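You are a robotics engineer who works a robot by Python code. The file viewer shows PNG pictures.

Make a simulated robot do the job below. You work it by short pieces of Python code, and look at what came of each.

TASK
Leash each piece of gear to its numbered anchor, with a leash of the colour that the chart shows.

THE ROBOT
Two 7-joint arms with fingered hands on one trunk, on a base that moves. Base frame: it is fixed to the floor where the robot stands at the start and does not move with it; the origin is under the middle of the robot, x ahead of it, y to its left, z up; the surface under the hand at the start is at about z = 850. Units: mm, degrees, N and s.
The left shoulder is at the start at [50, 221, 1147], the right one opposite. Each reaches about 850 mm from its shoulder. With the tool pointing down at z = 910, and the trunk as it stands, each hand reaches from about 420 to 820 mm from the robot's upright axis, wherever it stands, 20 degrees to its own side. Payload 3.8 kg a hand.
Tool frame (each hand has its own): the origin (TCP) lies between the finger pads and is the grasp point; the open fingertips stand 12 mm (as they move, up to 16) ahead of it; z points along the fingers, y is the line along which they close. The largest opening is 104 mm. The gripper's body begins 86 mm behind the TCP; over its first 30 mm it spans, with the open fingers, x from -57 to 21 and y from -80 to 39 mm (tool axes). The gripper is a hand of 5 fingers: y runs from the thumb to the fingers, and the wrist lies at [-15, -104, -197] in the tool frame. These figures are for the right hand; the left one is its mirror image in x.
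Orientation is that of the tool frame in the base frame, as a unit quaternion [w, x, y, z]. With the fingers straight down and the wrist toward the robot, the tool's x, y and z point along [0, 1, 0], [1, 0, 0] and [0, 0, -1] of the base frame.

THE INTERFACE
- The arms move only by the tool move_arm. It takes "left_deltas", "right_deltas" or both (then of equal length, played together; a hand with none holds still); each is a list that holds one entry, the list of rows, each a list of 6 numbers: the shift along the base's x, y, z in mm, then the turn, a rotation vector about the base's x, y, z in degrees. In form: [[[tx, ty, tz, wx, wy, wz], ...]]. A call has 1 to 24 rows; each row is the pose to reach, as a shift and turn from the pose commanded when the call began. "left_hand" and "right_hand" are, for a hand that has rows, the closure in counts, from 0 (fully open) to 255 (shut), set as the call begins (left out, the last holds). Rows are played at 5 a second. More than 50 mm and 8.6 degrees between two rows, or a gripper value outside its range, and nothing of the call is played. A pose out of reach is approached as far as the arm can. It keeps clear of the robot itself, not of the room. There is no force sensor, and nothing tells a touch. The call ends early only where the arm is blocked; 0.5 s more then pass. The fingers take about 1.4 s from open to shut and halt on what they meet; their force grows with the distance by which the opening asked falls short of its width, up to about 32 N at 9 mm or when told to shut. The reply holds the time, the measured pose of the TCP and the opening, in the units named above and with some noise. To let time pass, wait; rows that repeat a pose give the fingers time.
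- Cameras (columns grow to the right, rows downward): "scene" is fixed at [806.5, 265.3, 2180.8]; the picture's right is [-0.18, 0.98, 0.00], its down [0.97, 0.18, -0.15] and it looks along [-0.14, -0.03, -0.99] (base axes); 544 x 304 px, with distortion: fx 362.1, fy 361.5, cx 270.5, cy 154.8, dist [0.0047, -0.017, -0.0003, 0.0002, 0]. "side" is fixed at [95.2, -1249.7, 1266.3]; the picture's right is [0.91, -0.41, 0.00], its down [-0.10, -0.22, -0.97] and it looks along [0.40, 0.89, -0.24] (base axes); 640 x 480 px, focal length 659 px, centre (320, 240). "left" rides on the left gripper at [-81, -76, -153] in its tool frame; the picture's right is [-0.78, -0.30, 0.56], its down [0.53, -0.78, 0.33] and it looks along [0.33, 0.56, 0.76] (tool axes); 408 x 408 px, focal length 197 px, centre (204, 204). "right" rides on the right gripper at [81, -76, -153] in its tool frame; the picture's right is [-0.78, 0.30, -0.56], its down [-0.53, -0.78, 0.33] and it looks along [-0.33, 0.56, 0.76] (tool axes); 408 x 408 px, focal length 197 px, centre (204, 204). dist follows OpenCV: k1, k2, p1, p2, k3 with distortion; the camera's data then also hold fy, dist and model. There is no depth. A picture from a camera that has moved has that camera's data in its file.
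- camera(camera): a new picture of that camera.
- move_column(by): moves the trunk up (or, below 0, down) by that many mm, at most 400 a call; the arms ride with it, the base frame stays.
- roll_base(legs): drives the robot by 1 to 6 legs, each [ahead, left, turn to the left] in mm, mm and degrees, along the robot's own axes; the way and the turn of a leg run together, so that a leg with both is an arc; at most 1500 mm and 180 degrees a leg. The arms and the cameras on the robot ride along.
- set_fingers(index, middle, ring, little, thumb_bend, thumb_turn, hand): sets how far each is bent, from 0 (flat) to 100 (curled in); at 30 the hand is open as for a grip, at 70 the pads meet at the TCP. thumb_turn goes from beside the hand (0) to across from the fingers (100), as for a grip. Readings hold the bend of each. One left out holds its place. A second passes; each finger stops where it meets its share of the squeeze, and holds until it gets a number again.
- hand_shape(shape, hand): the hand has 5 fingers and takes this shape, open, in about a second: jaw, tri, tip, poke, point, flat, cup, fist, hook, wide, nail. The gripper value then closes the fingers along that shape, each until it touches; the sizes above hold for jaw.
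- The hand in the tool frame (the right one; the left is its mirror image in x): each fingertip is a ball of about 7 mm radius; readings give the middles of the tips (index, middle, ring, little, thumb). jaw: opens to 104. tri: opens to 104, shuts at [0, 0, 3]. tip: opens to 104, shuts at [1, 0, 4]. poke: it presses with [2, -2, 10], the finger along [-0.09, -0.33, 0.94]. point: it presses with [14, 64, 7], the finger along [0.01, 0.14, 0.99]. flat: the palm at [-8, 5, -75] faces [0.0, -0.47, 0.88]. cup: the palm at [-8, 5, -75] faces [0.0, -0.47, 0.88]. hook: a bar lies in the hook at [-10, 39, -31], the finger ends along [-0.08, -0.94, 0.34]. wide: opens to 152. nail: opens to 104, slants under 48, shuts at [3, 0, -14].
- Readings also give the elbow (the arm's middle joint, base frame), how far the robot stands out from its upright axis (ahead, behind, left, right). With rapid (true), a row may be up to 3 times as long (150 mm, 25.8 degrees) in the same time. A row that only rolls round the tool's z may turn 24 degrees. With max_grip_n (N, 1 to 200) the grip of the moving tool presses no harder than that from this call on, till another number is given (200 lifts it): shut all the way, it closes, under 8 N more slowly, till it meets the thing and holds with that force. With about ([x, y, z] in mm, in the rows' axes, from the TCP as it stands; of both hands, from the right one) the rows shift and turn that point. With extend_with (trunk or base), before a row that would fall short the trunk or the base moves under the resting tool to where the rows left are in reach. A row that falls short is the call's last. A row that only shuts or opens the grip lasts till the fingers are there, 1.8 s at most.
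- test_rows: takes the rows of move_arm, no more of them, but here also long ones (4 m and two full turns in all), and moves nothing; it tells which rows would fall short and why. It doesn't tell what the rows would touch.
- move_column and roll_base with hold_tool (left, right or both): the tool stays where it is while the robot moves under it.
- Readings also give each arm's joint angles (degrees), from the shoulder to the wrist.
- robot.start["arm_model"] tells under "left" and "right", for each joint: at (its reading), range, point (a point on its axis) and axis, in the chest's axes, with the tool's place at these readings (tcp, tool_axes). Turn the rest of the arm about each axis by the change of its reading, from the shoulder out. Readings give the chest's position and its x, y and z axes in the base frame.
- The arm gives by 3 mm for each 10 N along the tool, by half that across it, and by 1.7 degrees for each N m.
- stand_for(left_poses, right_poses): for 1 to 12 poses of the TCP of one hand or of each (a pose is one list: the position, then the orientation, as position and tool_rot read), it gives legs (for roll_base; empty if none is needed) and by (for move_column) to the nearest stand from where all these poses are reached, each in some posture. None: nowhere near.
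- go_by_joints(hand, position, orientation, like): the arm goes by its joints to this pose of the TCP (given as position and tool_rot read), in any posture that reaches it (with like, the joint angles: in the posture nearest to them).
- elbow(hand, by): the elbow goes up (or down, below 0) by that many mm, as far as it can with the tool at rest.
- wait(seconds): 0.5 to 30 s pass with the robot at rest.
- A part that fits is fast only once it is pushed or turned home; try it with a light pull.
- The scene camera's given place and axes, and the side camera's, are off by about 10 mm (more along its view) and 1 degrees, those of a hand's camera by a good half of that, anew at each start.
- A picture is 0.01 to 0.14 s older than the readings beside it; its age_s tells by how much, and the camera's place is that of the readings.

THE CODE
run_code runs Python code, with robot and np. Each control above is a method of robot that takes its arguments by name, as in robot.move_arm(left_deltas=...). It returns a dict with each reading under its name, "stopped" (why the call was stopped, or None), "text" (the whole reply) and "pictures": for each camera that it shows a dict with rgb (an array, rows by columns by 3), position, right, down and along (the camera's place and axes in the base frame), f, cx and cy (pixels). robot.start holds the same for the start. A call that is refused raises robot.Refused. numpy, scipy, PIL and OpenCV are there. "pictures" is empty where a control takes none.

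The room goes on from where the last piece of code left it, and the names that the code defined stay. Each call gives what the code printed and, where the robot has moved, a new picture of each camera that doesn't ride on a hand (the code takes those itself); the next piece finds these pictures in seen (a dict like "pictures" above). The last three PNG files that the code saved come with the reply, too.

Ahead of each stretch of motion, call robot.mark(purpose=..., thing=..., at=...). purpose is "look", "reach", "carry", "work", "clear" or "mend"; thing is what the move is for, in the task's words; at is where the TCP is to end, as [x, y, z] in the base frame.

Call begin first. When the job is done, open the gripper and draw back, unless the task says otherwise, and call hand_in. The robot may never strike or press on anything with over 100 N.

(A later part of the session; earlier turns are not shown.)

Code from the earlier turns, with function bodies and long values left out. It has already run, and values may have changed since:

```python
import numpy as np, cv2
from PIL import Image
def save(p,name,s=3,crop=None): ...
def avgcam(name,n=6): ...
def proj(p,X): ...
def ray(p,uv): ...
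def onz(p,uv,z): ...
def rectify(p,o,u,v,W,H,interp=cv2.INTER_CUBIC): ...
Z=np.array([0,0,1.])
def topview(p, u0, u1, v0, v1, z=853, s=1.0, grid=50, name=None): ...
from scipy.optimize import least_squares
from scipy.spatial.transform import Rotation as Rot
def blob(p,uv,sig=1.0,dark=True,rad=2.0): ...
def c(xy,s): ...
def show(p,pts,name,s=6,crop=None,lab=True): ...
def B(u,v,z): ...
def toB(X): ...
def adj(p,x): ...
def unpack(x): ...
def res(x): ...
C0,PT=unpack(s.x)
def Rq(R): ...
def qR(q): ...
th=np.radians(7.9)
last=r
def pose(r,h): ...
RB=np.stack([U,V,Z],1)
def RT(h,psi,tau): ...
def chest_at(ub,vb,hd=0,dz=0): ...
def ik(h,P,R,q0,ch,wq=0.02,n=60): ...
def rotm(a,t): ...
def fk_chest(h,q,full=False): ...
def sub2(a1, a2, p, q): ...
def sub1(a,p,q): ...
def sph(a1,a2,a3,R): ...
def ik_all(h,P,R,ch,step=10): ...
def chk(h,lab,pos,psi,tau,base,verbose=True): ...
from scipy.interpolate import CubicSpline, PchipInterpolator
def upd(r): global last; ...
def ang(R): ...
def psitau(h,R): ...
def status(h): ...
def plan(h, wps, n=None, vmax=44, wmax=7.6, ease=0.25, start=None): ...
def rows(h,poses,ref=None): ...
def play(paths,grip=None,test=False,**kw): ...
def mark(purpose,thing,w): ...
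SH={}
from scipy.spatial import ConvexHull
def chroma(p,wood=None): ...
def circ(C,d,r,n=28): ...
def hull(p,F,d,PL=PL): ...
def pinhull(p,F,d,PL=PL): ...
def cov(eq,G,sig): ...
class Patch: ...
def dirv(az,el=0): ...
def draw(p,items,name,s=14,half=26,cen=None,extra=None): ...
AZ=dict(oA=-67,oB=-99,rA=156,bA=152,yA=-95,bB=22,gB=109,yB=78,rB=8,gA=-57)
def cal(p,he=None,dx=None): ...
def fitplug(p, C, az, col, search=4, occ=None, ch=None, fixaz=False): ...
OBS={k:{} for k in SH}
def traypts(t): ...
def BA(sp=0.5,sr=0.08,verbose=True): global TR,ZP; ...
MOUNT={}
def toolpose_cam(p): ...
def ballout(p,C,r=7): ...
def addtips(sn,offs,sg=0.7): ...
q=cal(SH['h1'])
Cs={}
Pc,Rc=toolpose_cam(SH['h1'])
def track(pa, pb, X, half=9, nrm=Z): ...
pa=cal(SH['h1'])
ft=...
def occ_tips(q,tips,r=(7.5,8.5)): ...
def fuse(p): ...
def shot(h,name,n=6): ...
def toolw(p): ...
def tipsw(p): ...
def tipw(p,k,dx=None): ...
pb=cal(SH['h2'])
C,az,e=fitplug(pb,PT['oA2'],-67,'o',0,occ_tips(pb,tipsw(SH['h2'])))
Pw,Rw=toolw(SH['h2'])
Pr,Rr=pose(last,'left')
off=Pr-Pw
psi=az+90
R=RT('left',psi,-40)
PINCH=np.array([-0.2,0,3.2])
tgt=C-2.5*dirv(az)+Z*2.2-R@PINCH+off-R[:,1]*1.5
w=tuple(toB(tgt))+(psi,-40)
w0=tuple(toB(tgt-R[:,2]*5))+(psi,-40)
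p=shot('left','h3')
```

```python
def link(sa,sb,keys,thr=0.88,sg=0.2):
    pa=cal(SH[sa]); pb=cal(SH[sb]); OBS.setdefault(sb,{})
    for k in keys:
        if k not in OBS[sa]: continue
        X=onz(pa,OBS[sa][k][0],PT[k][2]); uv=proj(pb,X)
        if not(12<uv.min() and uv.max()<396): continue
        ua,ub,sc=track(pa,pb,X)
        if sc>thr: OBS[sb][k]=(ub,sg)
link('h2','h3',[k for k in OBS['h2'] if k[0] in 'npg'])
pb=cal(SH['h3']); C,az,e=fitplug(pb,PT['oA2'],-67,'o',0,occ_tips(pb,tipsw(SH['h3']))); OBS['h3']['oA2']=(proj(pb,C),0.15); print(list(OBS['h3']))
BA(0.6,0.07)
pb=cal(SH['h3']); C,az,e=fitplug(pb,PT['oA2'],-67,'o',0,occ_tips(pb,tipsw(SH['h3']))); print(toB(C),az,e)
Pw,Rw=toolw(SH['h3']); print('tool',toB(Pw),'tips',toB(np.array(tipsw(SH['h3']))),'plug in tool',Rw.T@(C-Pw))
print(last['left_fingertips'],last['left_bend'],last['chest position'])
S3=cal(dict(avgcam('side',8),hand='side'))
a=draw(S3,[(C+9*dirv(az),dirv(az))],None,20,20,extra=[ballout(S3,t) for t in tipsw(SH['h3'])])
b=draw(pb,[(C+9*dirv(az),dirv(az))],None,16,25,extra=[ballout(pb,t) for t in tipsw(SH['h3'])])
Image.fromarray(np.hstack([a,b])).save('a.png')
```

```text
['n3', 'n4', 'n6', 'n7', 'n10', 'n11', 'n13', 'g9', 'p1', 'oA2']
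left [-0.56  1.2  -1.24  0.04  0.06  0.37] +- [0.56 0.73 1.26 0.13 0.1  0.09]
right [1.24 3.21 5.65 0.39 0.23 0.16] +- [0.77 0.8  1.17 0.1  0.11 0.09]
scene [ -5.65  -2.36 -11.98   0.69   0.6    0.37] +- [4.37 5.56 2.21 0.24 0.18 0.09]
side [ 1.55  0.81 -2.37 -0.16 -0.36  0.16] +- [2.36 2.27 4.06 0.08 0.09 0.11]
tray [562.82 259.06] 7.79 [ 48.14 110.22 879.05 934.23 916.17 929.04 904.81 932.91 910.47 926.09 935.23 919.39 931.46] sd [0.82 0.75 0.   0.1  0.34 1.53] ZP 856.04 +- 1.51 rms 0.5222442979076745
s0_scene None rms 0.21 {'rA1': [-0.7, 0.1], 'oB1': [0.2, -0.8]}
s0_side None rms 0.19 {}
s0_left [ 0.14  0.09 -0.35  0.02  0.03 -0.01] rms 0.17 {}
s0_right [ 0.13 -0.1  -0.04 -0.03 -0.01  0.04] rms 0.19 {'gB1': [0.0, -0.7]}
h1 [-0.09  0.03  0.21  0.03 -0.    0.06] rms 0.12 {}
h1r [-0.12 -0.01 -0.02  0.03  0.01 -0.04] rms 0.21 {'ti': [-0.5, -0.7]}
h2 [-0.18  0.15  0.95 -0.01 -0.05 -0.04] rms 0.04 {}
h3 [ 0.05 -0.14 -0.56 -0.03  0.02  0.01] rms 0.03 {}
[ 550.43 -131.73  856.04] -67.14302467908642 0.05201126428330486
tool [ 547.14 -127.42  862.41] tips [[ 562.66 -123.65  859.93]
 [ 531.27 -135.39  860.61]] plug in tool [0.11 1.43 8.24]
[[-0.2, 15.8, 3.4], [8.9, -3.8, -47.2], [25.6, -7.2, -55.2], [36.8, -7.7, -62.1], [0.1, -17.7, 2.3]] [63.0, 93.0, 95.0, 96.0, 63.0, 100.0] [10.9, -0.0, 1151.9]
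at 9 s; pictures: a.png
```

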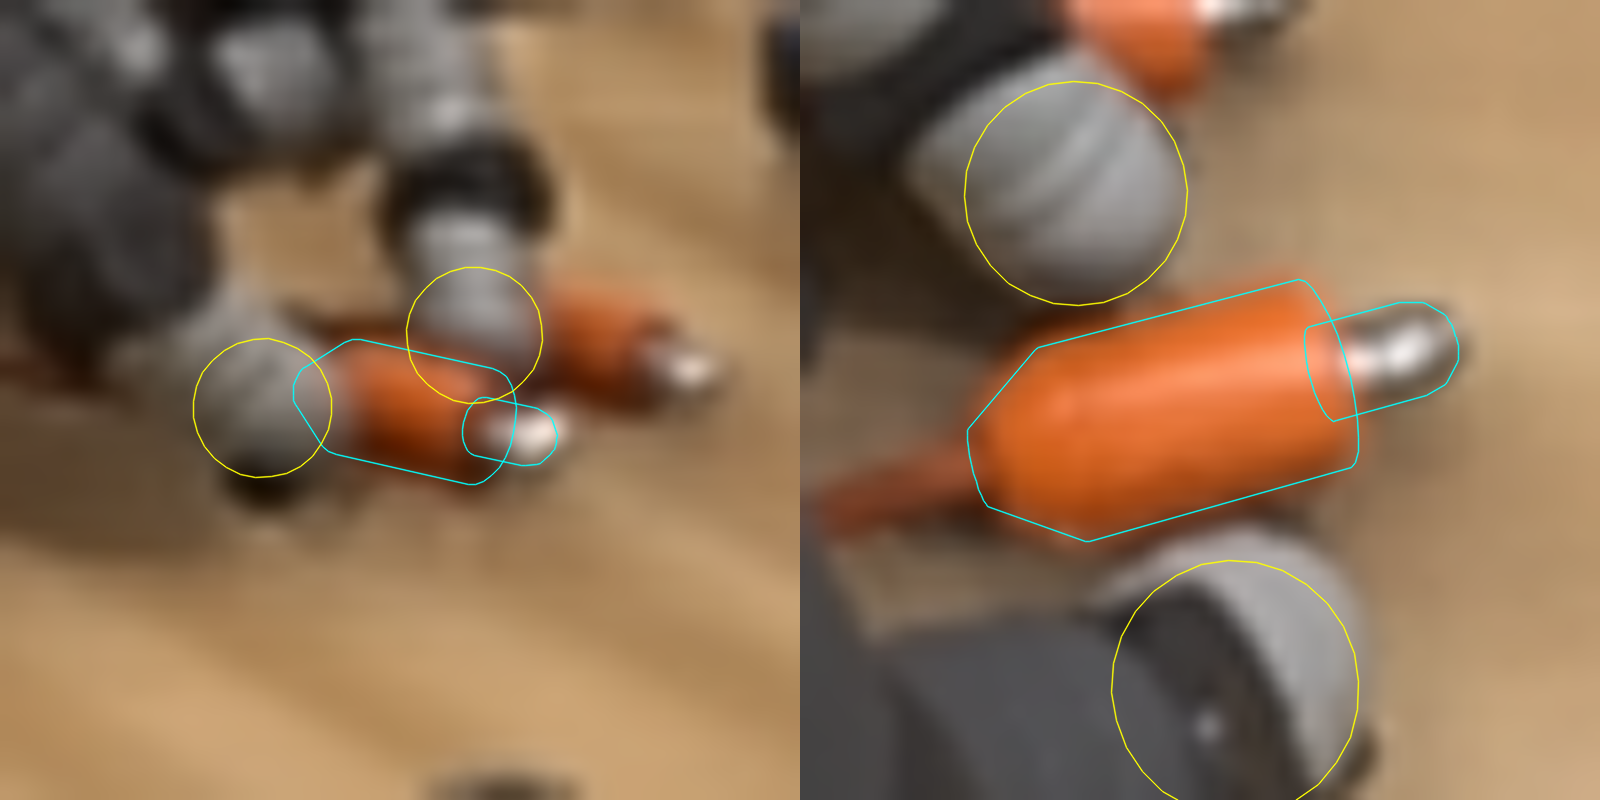

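```python
def rel(h,ds,grip=None,**kw):
    # rows of bench-frame shifts from the commanded pose
    rws=[[float(a) for a in np.r_[RB@np.array(d[:3],float),RB@np.array(d[3:6],float) if len(d)>3 else [0,0,0]]] for d in ds]
    if grip is not None: kw[h+'_hand']=int(grip)
    return upd(robot.move_arm(**{h+'_deltas':[rws]},**kw))
def inhand(sn,col,F0=None,d0=None): pass
rel('left',[(0,0,2.2)]*3,grip=255,max_grip_n=15); status('left')
p=shot('left','h4'); pb=cal(p)
S3=cal(dict(avgcam('side',8),hand='side'))
a=draw(S3,[(C+9*dirv(az),dirv(az))],None,20,20,extra=[ballout(S3,t) for t in tipsw(p)])
b=draw(pb,[(C+9*dirv(az),dirv(az))],None,16,25,extra=[ballout(pb,t) for t in tipsw(p)])
Image.fromarray(np.hstack([a,b])).save('a.png'); print(last['text'])
```

```text
left t 9.8 pos [ 547.6 -127.2  863.2] psi,tau,roll [ 22.3 -40.   -0.1] w 5.9 tips [-0.6, 8.6, 4.8] [-1.2, -10.3, 3.0] el [282. 263. 943.] q [ 49.  21. -61. 104.   4. -73. 110.]
time: 9.8
left_position: [559.9, -50.7, 863.2]
left_tool_rot: [0.296, 0.468, 0.815, -0.171]
left_grip_width: 5.9
left_shape: tip
left_bend: [68.0, 94.0, 97.0, 98.0, 68.0, 100.0]
left_fingertips: [[-0.6, 8.6, 4.8], [8.0, -4.4, -50.5], [24.7, -6.6, -57.8], [35.9, -8.3, -63.9], [-1.2, -10.3, 3.0]]
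left_joint angles: [48.7, 20.7, -60.8, 104.1, 3.9, -73.3, 110.0]
left_elbow: [243.2, 299.2, 943.2]
right_position: [488.9, -387.8, 1150.1]
right_tool_rot: [0.001, 0.624, 0.781, 0.002]
right_grip_width: 104.2
right_shape: tip
right_bend: [30.0, 93.0, 95.0, 96.0, 30.0, 97.0]
right_fingertips: [[1.1, 57.4, 2.2], [-8.9, -2.6, -46.8], [-25.0, -6.7, -54.8], [-36.5, -7.7, -62.0], [-0.2, -59.7, 2.7]]
right_joint angles: [88.9, 78.2, -45.2, 100.4, -91.1, 88.7, -171.5]
right_elbow: [133.4, -502.1, 1154.3]
left joints allow a turn about the tool's z of: [360.0, -110.0]
trunk travel left (down, up): [-225.0, 231.0]
robot x, y, heading: [2.4, -4.0, 0.0]
stands out: [586.0, 316.0, 369.0, 569.0]
chest position: [11.5, -0.4, 1151.8]
chest axes: [[0.99, 0.0, -0.1413], [0.0001, 1.0, 0.0003], [0.1413, -0.0003, 0.99]]
at 10 s; pictures: scene, side, a.png
```

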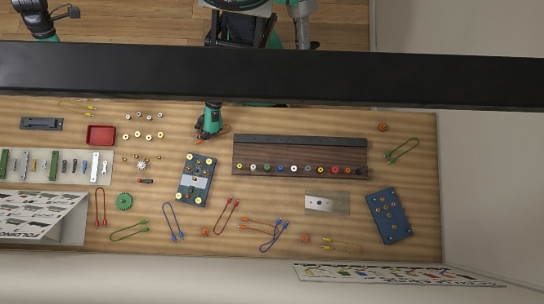

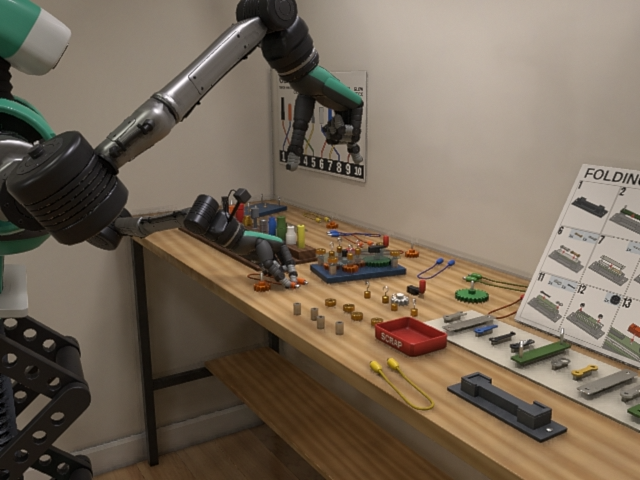

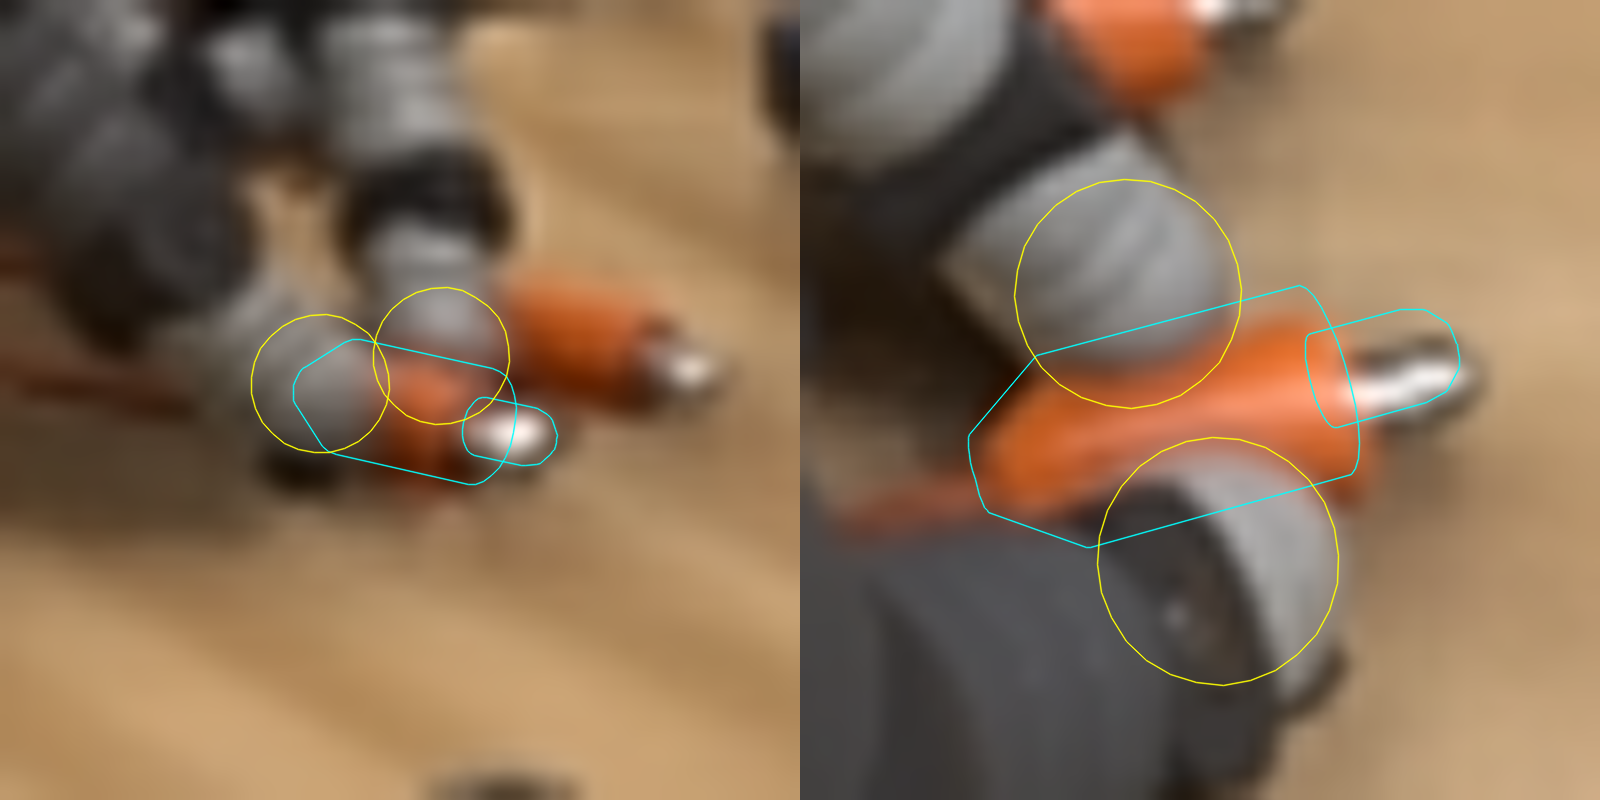

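```python
mark('carry','orange leash',(562,428,895))
rel('left',[(0,0,5),(0,0,12),(0,0,18)]); status('left')
p=shot('left','h5'); pb=cal(p)
S3=cal(dict(avgcam('side',8),hand='side'))
T=tipsw(p); cen=np.mean(T,0)
a=draw(S3,[],None,20,20,proj(S3,cen),extra=[ballout(S3,t) for t in T])
b=draw(pb,[],None,16,25,proj(pb,cen),extra=[ballout(pb,t) for t in T])
Image.fromarray(np.hstack([a,b])).save('a.png')
```

```text
left t 10.9 pos [ 547.9 -125.8  880.1] psi,tau,roll [ 22.3 -40.   -0.1] w 0.0 tips [-2.4, 7.1, 5.0] [-0.5, -6.0, 2.9] el [287. 263. 946.] q [ 50.  20. -60. 105.   5. -76. 109.]
at 11 s; pictures: scene, side, a.png
```

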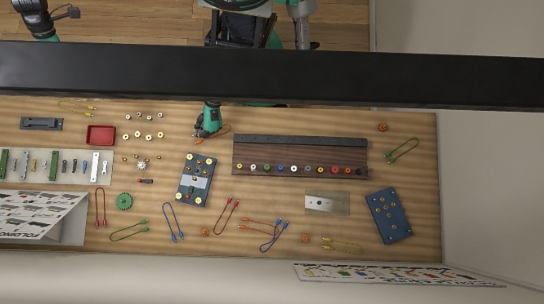

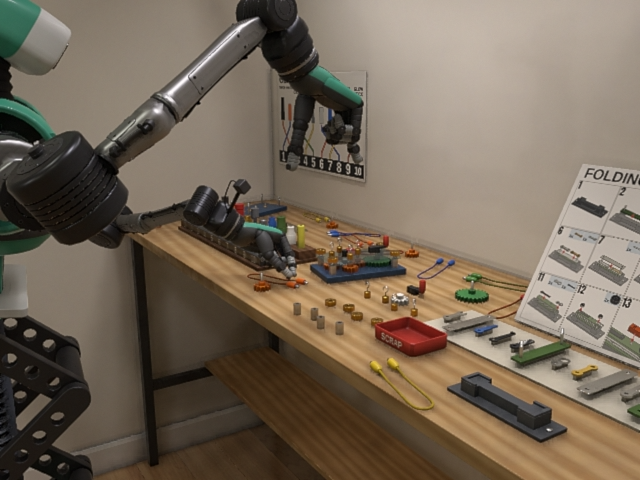

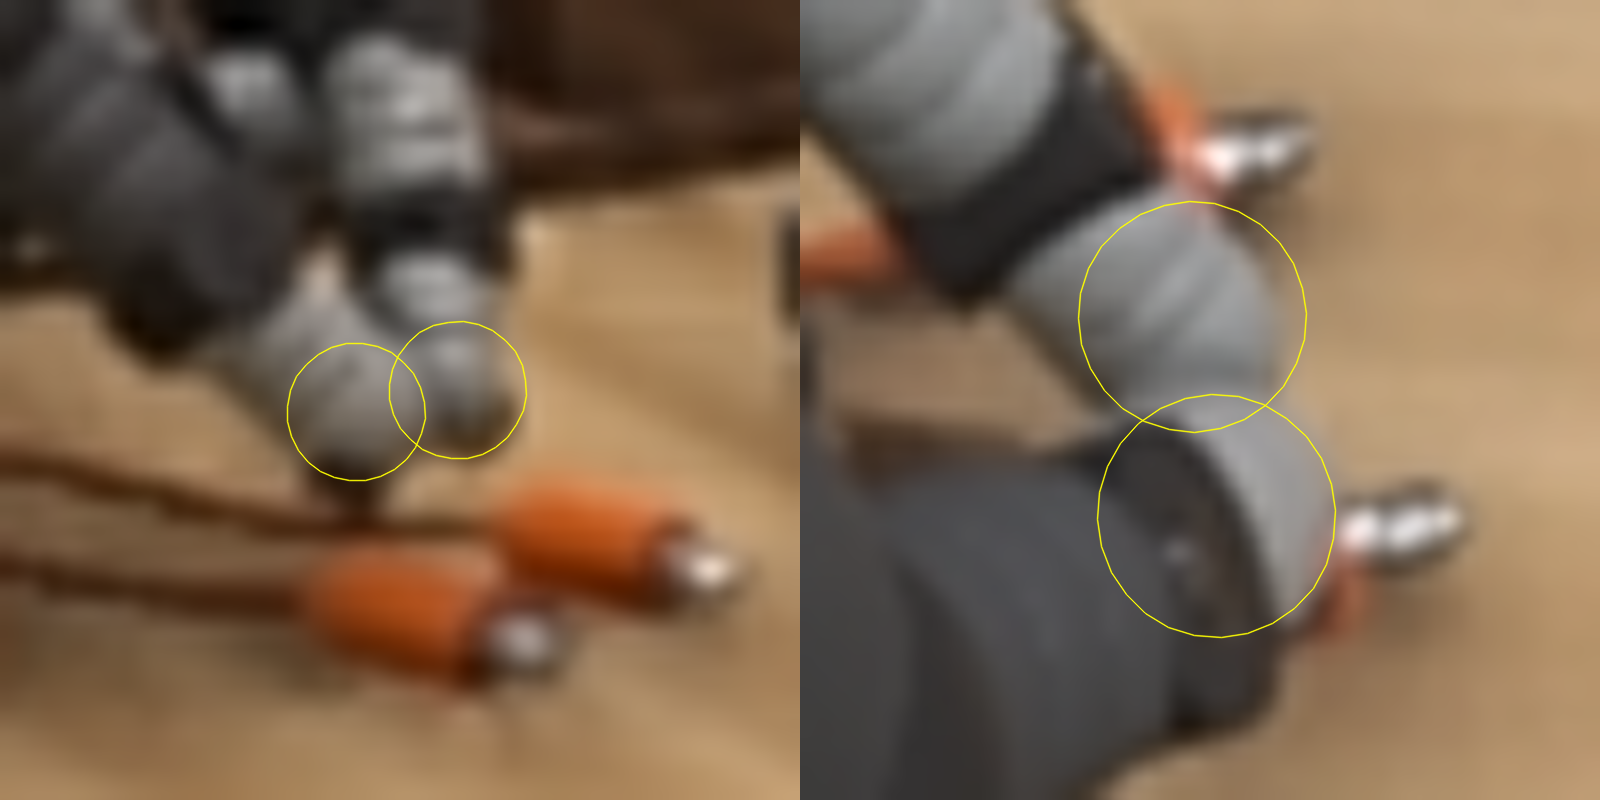

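```python
mark('mend','orange leash',(548,-127,863))
upd(robot.hand_shape(shape='nail',hand='left')); status('left')
rel('left',[(0,0,0)]*1,grip=200); status('left'); print(last['left_fingertips'],last['left_bend'])
def dual(name,items=[],h='left',fn='a.png'):
    p=shot(h,name); pb=cal(p)
    S3=cal(dict(avgcam('side',8),hand='side')); SH[name+'_side']=S3
    T=tipsw(p); cen=np.mean(T,0)
    a=draw(S3,items,None,14,28,proj(S3,cen),extra=[ballout(S3,t) for t in T])
    b=draw(pb,items,None,14,28,proj(pb,cen),extra=[ballout(pb,t) for t in T])
    Image.fromarray(np.hstack([a,b])).save(fn); return p
dual('h6');
```

```text
left t 11.8 pos [ 548.  -126.   880.1] psi,tau,roll [ 22.3 -40.   -0.1] w 98.6 tips [-0.3, 57.2, 3.2] [0.0, -56.5, 2.8] el [287. 263. 946.] q [ 50.  20. -60. 105.   5. -76. 109.]
left t 14.1 pos [ 548.  -126.   880.1] psi,tau,roll [ 22.3 -40.   -0.1] w 22.2 tips [-2.6, 17.2, -13.8] [-1.4, -19.1, -15.0] el [287. 263. 946.] q [ 50.  20. -60. 105.   5. -76. 109.]
[[-2.6, 17.2, -13.8], [7.3, -3.8, -46.5], [23.9, -6.5, -56.3], [36.5, -7.4, -61.5], [-1.4, -19.1, -15.0]] [72.0, 93.0, 95.0, 96.0, 50.0, 100.0]
at 14 s; pictures: scene, side, a.png
```

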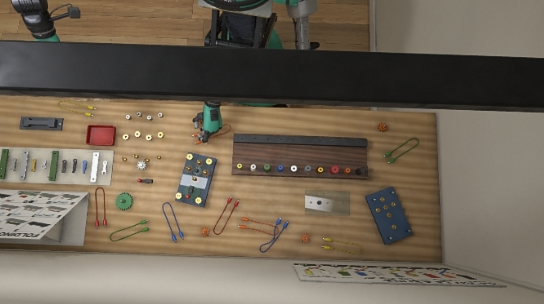

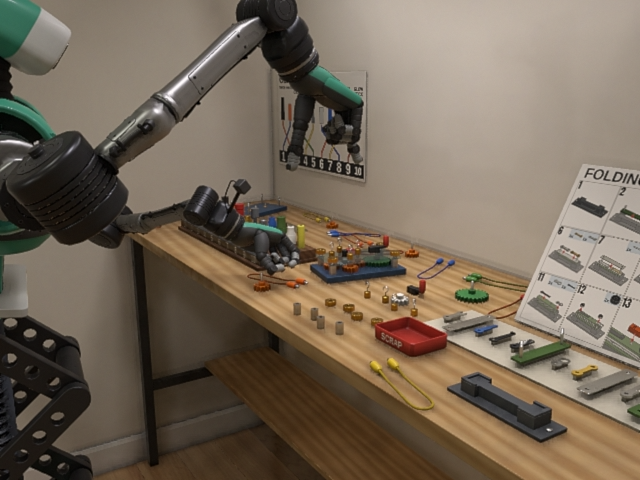

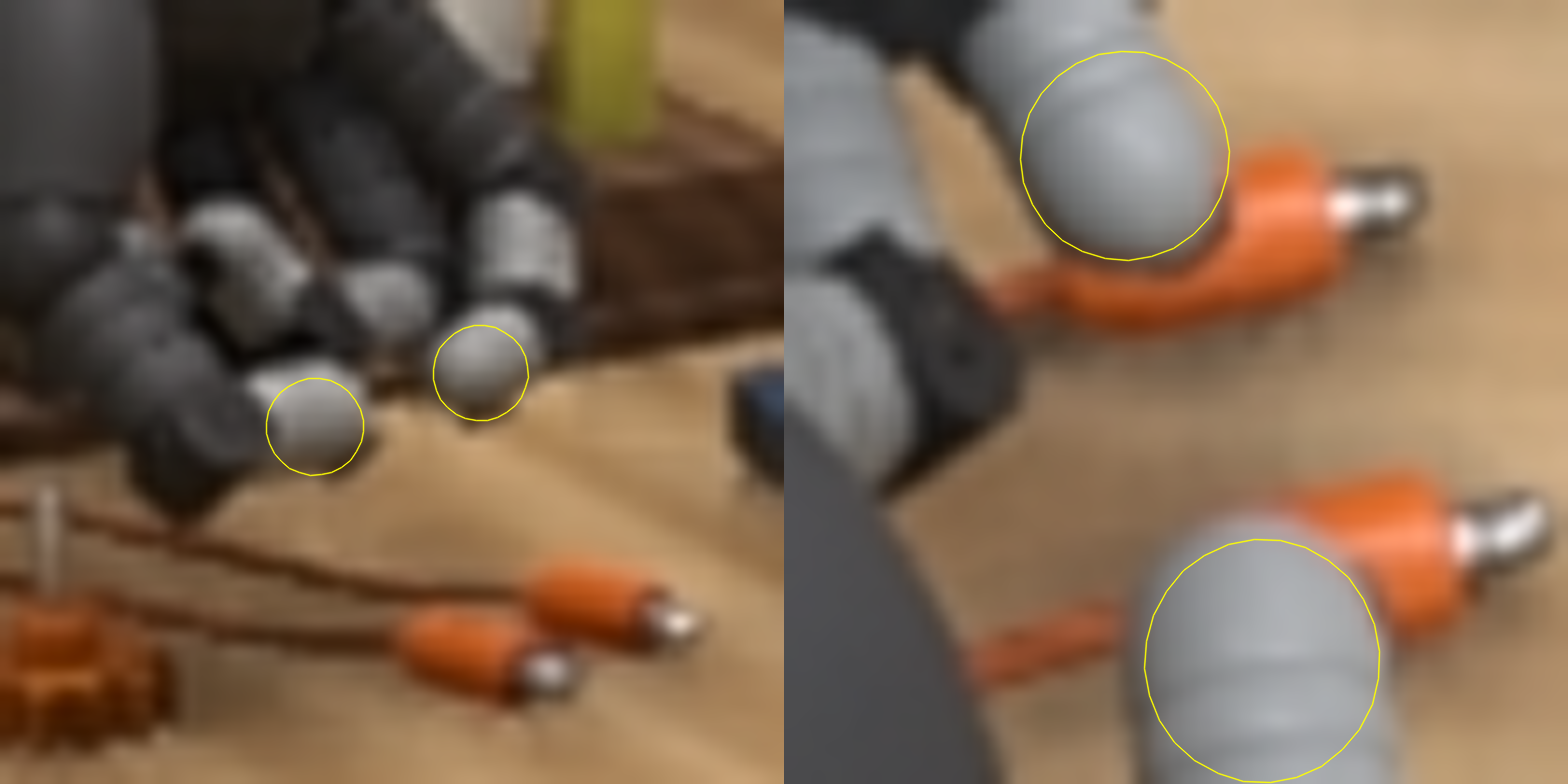

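```python
def enh(im,g=0.6): return (255*(im/255.)**g).astype(np.uint8)
Sx=avgcam('side',24)
a=enh(cv2.resize(Sx['rgb'][135:175,280:310],None,fx=20,fy=20,interpolation=cv2.INTER_LANCZOS4))
b=enh(cv2.resize(Sx['rgb'][130:170,340:370],None,fx=20,fy=20,interpolation=cv2.INTER_LANCZOS4))
cc=enh(cv2.resize(SH['h1r']['rgb'][290:330,160:190],None,fx=20,fy=20,interpolation=cv2.INTER_LANCZOS4))
Image.fromarray(np.hstack([a,b,cc])).save('a.png')
Image.fromarray(enh(cv2.resize(Sx['rgb'][245:295,250:315],None,fx=20,fy=20,interpolation=cv2.INTER_LANCZOS4))).save('b.png')
Image.fromarray(enh(cv2.resize(SH['h6']['rgb'][150:320,100:270],None,fx=7,fy=7,interpolation=cv2.INTER_LANCZOS4),0.7)).save('c.png')
```

```text
at 14 s; pictures: a.png, b.png, c.png
```

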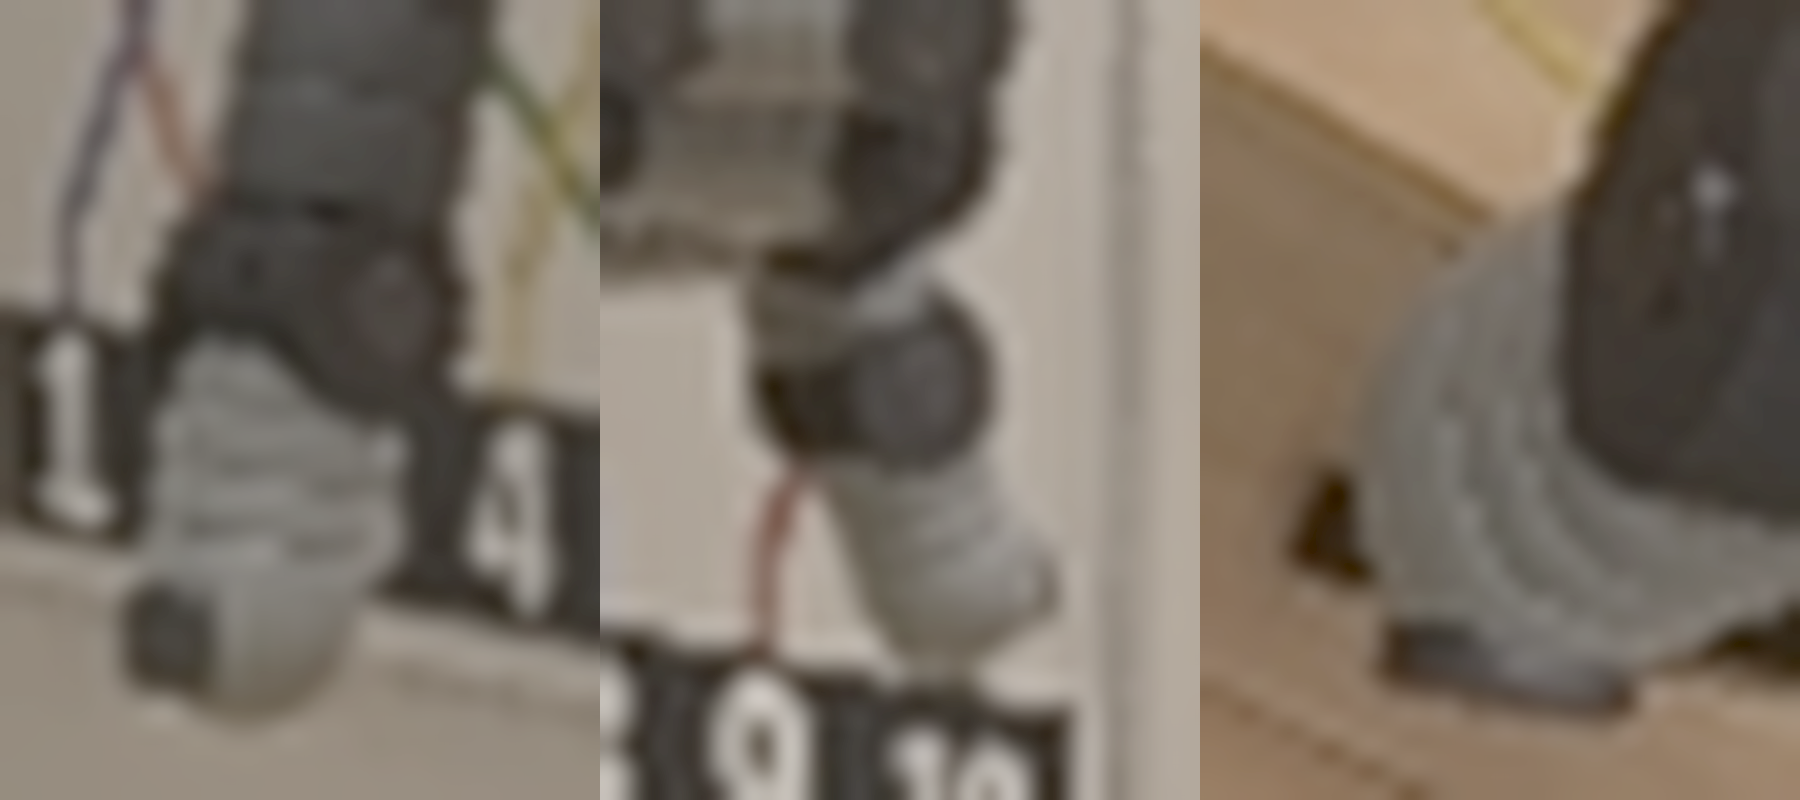

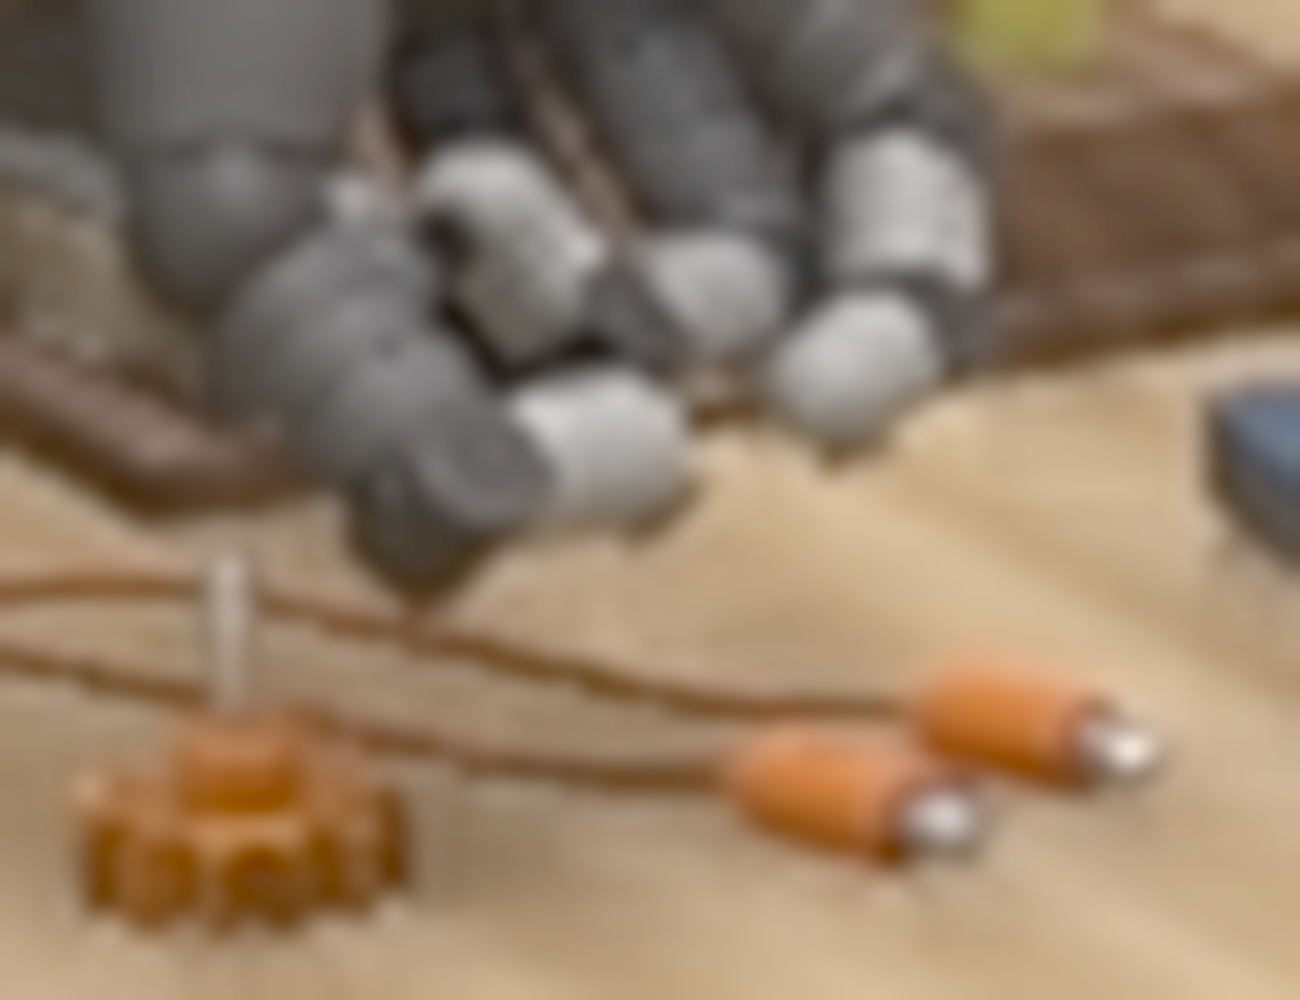

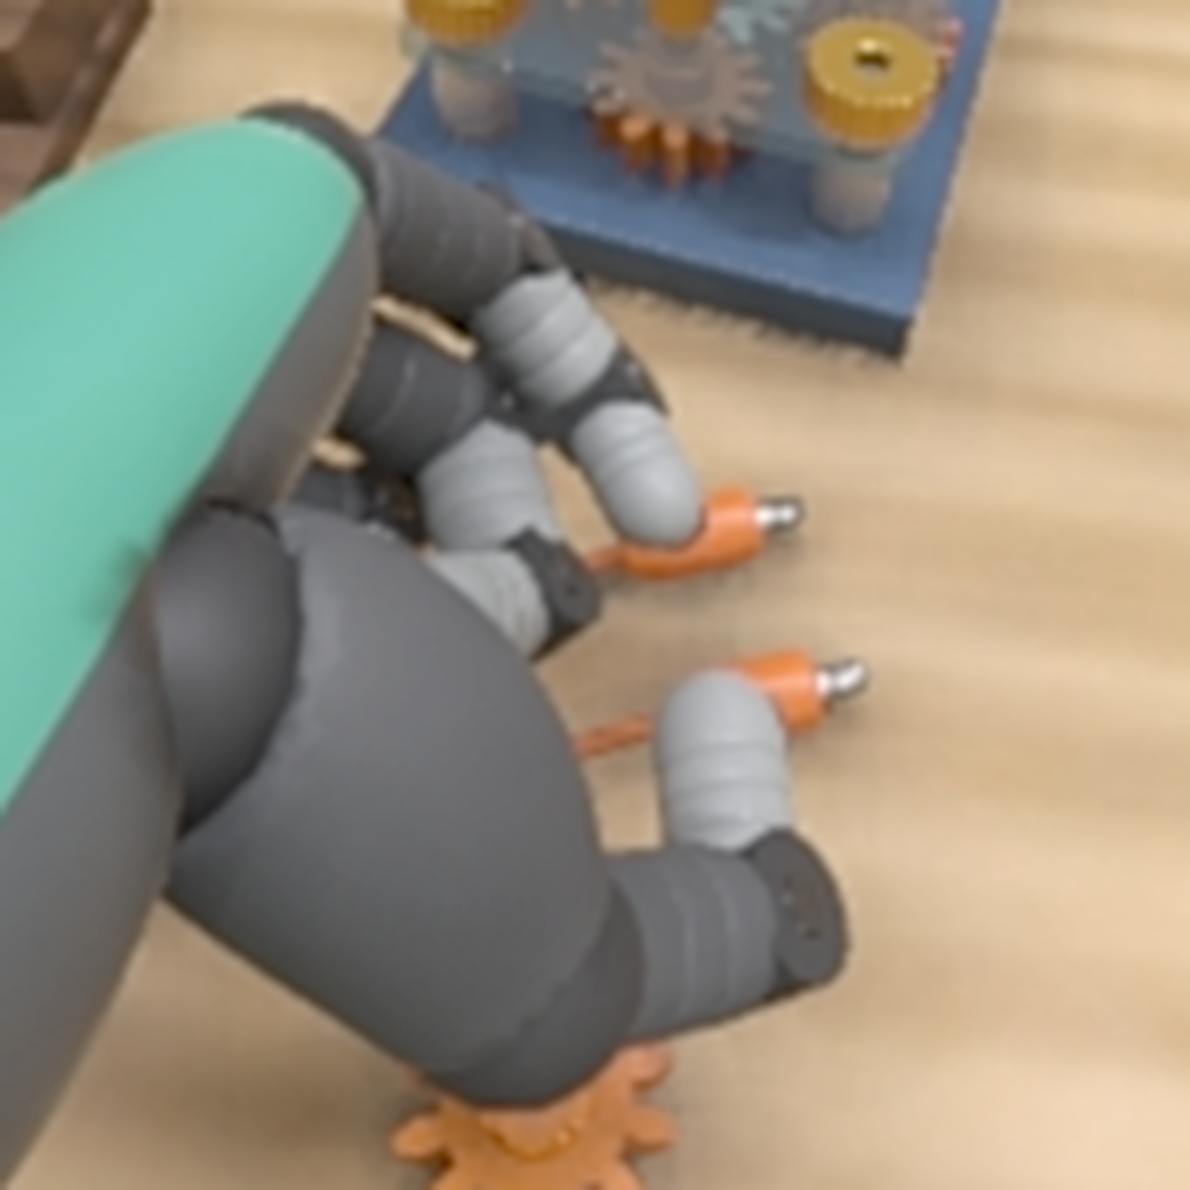

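```python
ROLL={'left':0.,'right':0.}
def RT(h,psi,tau,rho=0):
    # rho: roll about the level line across the pinch; above 0 the index side goes down
    a=np.radians(psi)+th
    y=np.array([np.cos(a),np.sin(a),0]); z=-Z; x=np.cross(y,z)
    return np.stack([x,y,z],1)@rotm(np.array([1.,0,0]),np.radians(rho))@rotm(np.array([0,1.,0]),np.radians(-tau if h=='right' else tau))
def psitau(h,R):
    y=RB.T@R[:,1]; psi=np.degrees(np.arctan2(y[1],y[0])); rho=-np.degrees(np.arcsin(y[2]))
    M=RT(h,psi,0,rho).T@R; b=np.degrees(np.arctan2(M[0,2],M[2,2]))
    return psi,(-b if h=='right' else b),rho
def plan(h,wps,n=None,vmax=44,wmax=7.6,ease=0.25,start=None):
    P,R=pose(last,h) if start is None else start
    K=np.array([np.r_[toB(P),psitau(h,R)]]+[np.r_[np.array(w,float),[0]*(6-len(w))] for w in wps])
    d=np.maximum(np.linalg.norm(np.diff(K[:,:3],axis=0),axis=1)/vmax,np.linalg.norm(np.diff(K[:,3:],axis=0),axis=1)/wmax)+1e-6
    T=np.r_[0,np.cumsum(d)]; f=PchipInterpolator(T,K,axis=0)
    tt=np.linspace(0,T[-1],400); X=f(tt)
    Rs=Rot.from_matrix([RT(h,*x[3:]) for x in X]); da=np.degrees((Rs[1:]*Rs[:-1].inv()).magnitude())
    dd=np.maximum(np.linalg.norm(np.diff(X[:,:3],axis=0),axis=1)/vmax,da/wmax)+1e-9
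    Sg=np.r_[0,np.cumsum(dd)]
    nmin=max(1,int(np.ceil(Sg[-1]/(1-ease)))); n=nmin if n is None else max(n,nmin)
    x=np.linspace(0,1,2001); vel=np.minimum(1,np.minimum(x,1-x)/max(ease,1e-6)) if ease>0 else np.ones_like(x)
    vel=np.sin(vel*np.pi/2)**2+1e-6
    sp=np.cumsum(vel); sp=(sp-sp[0])/(sp[-1]-sp[0])
    fr=np.interp(np.arange(1,n+1)/n,x,sp)
    X=f(np.interp(fr*Sg[-1],Sg,tt))
    return [(B(*x[:3]),RT(h,*x[3:])) for x in X]
R=RT('left',22,-40,5); print(toB(R[:,1]),psitau('left',R))
upd(robot.hand_shape(shape='tip',hand='left'))
p=shot('left','h7'); link('h2','h7',[k for k in OBS['h2'] if k[0] in 'npg'])
def pnp(sn,sp=0.7,sr=0.1):
    p=SH[sn]; ks=[k for k in OBS[sn] if k in PT]
    X=np.array([PT[k] for k in ks]); uv=np.array([OBS[sn][k][0] for k in ks]); sg=np.array([OBS[sn][k][1] for k in ks])[:,None]
    o=least_squares(lambda dx: np.r_[((proj(cal(p,dx=dx),X)-uv)/sg).ravel(),dx/np.r_[[sp]*3,[sr]*3]],np.zeros(6),loss='soft_l1')
    p['dx']=o.x; e=proj(cal(p),X)-uv; print('pnp',sn,len(ks),o.x,'rms %.2f'%np.sqrt(np.mean(e**2)),{k:v.round(1).tolist() for k,v in zip(ks,e) if np.abs(v).max()>0.6})
pnp('h7'); pb=cal(p); its=[]
for k in('oA1','oA2'):
    C,az,e=fitplug(pb,PT[k],-67,'o',3); print(k,toB(C),az,e); its.append((C+9*dirv(az),dirv(az)))
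draw(pb,its,'a.png',14,35);
```

```text
[ 0.92  0.37 -0.09] (np.float64(21.999999999999996), np.float64(-39.99999999999999), np.float64(5.0))
pnp h7 10 [-0.06 -0.84  0.1   0.   -0.02 -0.07] rms 0.06 {}
oA1 [ 576.21 -121.14  856.04] -67.31065327510568 0.03525453480361267
oA2 [ 548.73 -132.1   856.04] -70.29909755386691 0.04168142060405359
at 15 s; pictures: scene, side, a.png
```

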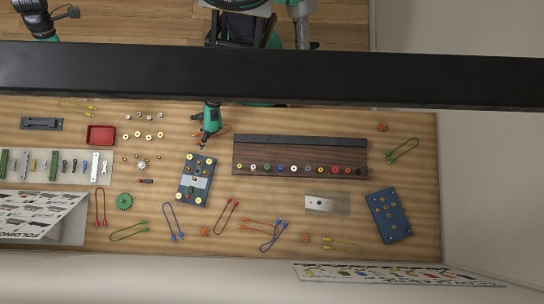

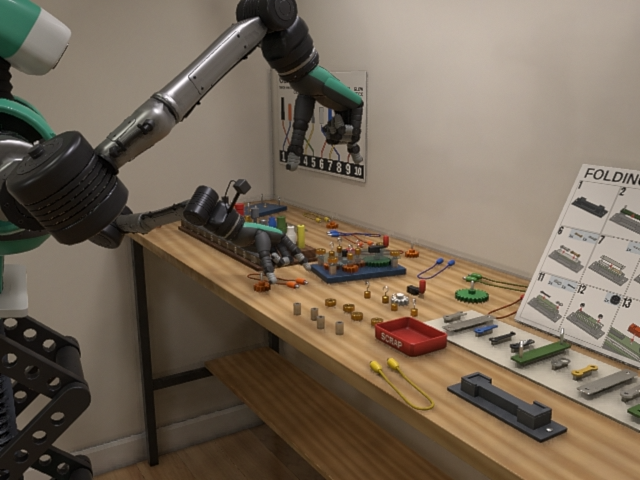

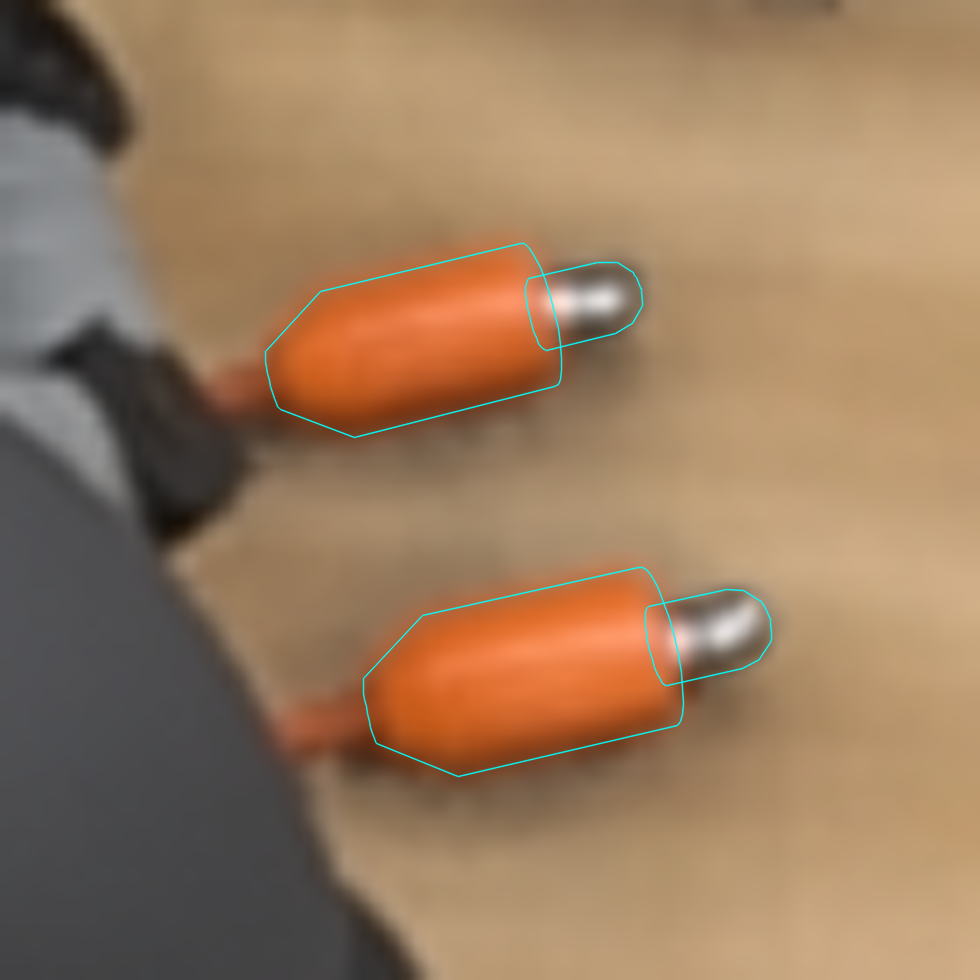

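```python
Pw,Rw=toolw(SH['h7']); Pr,Rr=pose(last,'left'); off=Pr-Pw
psi=az+90; rho=6; R=RT('left',psi,-40,rho)
tgt=C-2.5*dirv(az)-R@PINCH+off-R[:,1]*1.0; tgt[2]=860.3; print(toB(tgt))
w=tuple(toB(tgt))+(psi,-40,rho); w0=tuple(toB(tgt-R[:,2]*6+Z*14))+(psi,-40,rho)
play({'left':plan('left',[w0],n=5)},grip={'left':212}); status('left')
play({'left':plan('left',[tuple(toB(tgt-R[:,2]*3+Z*3))+(psi,-40,rho),w],n=4)}); status('left')
dual('h8');
```

```text
[ 547.03 -126.46  860.3 ]
left t 16.6 pos [ 546.  -123.2  878.9] psi,tau,roll [ 19.5 -40.1   5.6] w 21.0 tips [0.4, 16.7, 3.8] [0.0, -19.7, 2.7] el [290. 266. 946.] q [ 50.  22. -57. 105.  14. -74. 105.]
left t 17.9 pos [ 548.  -126.1  861.8] psi,tau,roll [ 20.1 -40.    6. ] w 15.9 tips [-2.1, 14.5, 4.1] [-0.6, -17.1, 4.2] el [286. 269. 947.] q [ 49.  22. -58. 103.  13. -72. 107.]
at 18 s; pictures: scene, side, a.png
```

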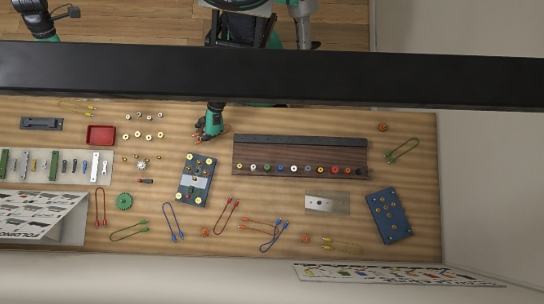

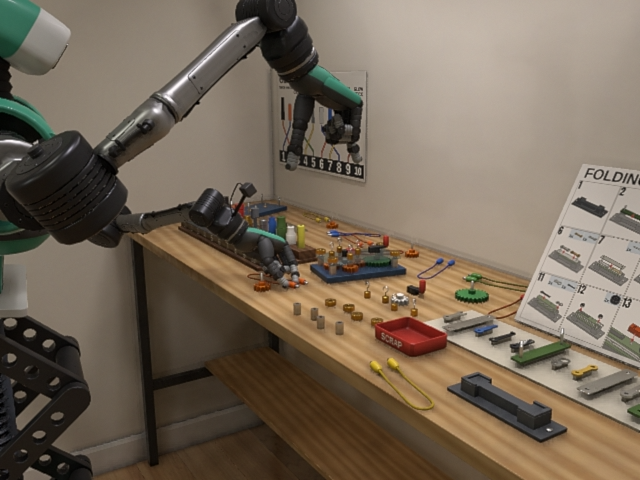

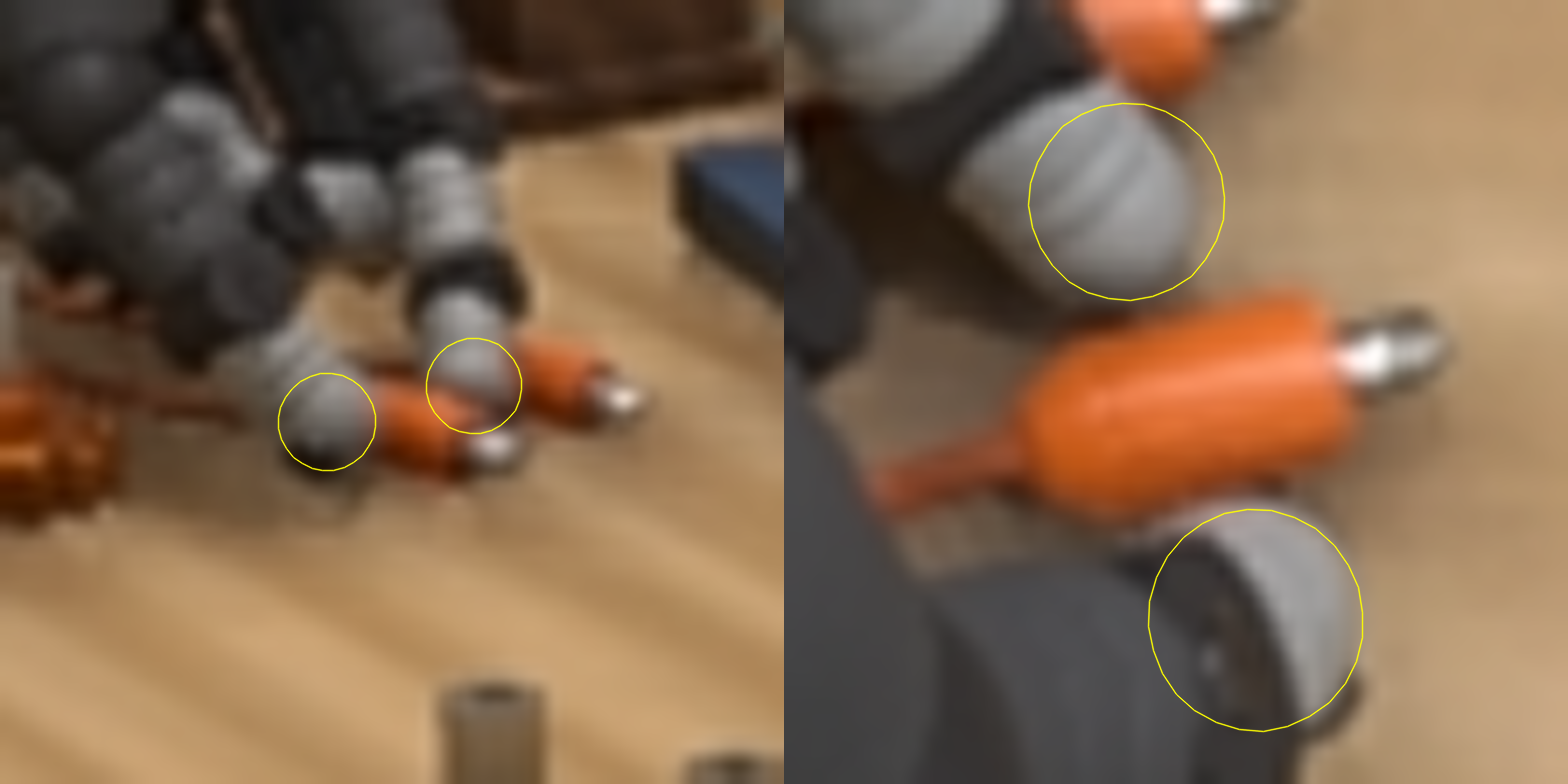

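```python
Sx=avgcam('side',16)
Image.fromarray(enh(cv2.resize(Sx['rgb'][240:305,235:325],None,fx=12,fy=12,interpolation=cv2.INTER_CUBIC),0.7)).save('b.png')
link('h2','h8',[k for k in OBS['h2'] if k[0] in 'npg']); pnp('h8')
pb=cal(SH['h8']); C,az,e=fitplug(pb,C,-70,'o',0,occ_tips(pb,tipsw(SH['h8']))); print(toB(C),az,e)
Pw,Rw=toolw(SH['h8']); print('tool',toB(Pw),'tips',toB(np.array(tipsw(SH['h8']))),'plug in tool',Rw.T@(C-Pw))
print(last['left_fingertips'],last['left_bend'])
print([toB(Pw+Rw@np.array(x)).round(1) for x in [(42,20,-42),(27,28,-36),(10,33,-32),(58,20,-80)]])
```

```text
pnp h8 8 [-0.44 -0.19  0.95 -0.06 -0.08 -0.02] rms 0.07 {}
[ 548.63 -131.9   856.04] -70.16265309008574 0.04848521059639095
tool [ 547.04 -126.36  862.95] tips [[ 561.88 -125.48  859.7 ]
 [ 531.87 -135.26  861.91]] plug in tool [0.08 0.31 9.  ]
[[-2.1, 14.5, 4.1], [8.6, -4.2, -46.8], [24.8, -6.7, -56.2], [36.5, -7.4, -61.5], [-0.6, -17.1, 4.2]] [64.0, 93.0, 95.0, 96.0, 64.0, 100.0]
[array([546. , -63.8, 865.8]), array([559.2, -75.3, 870.1]), array([569.9, -87.9, 877.4]), array([535.2, -28.6, 884.4])]
at 18 s; pictures: b.png
```

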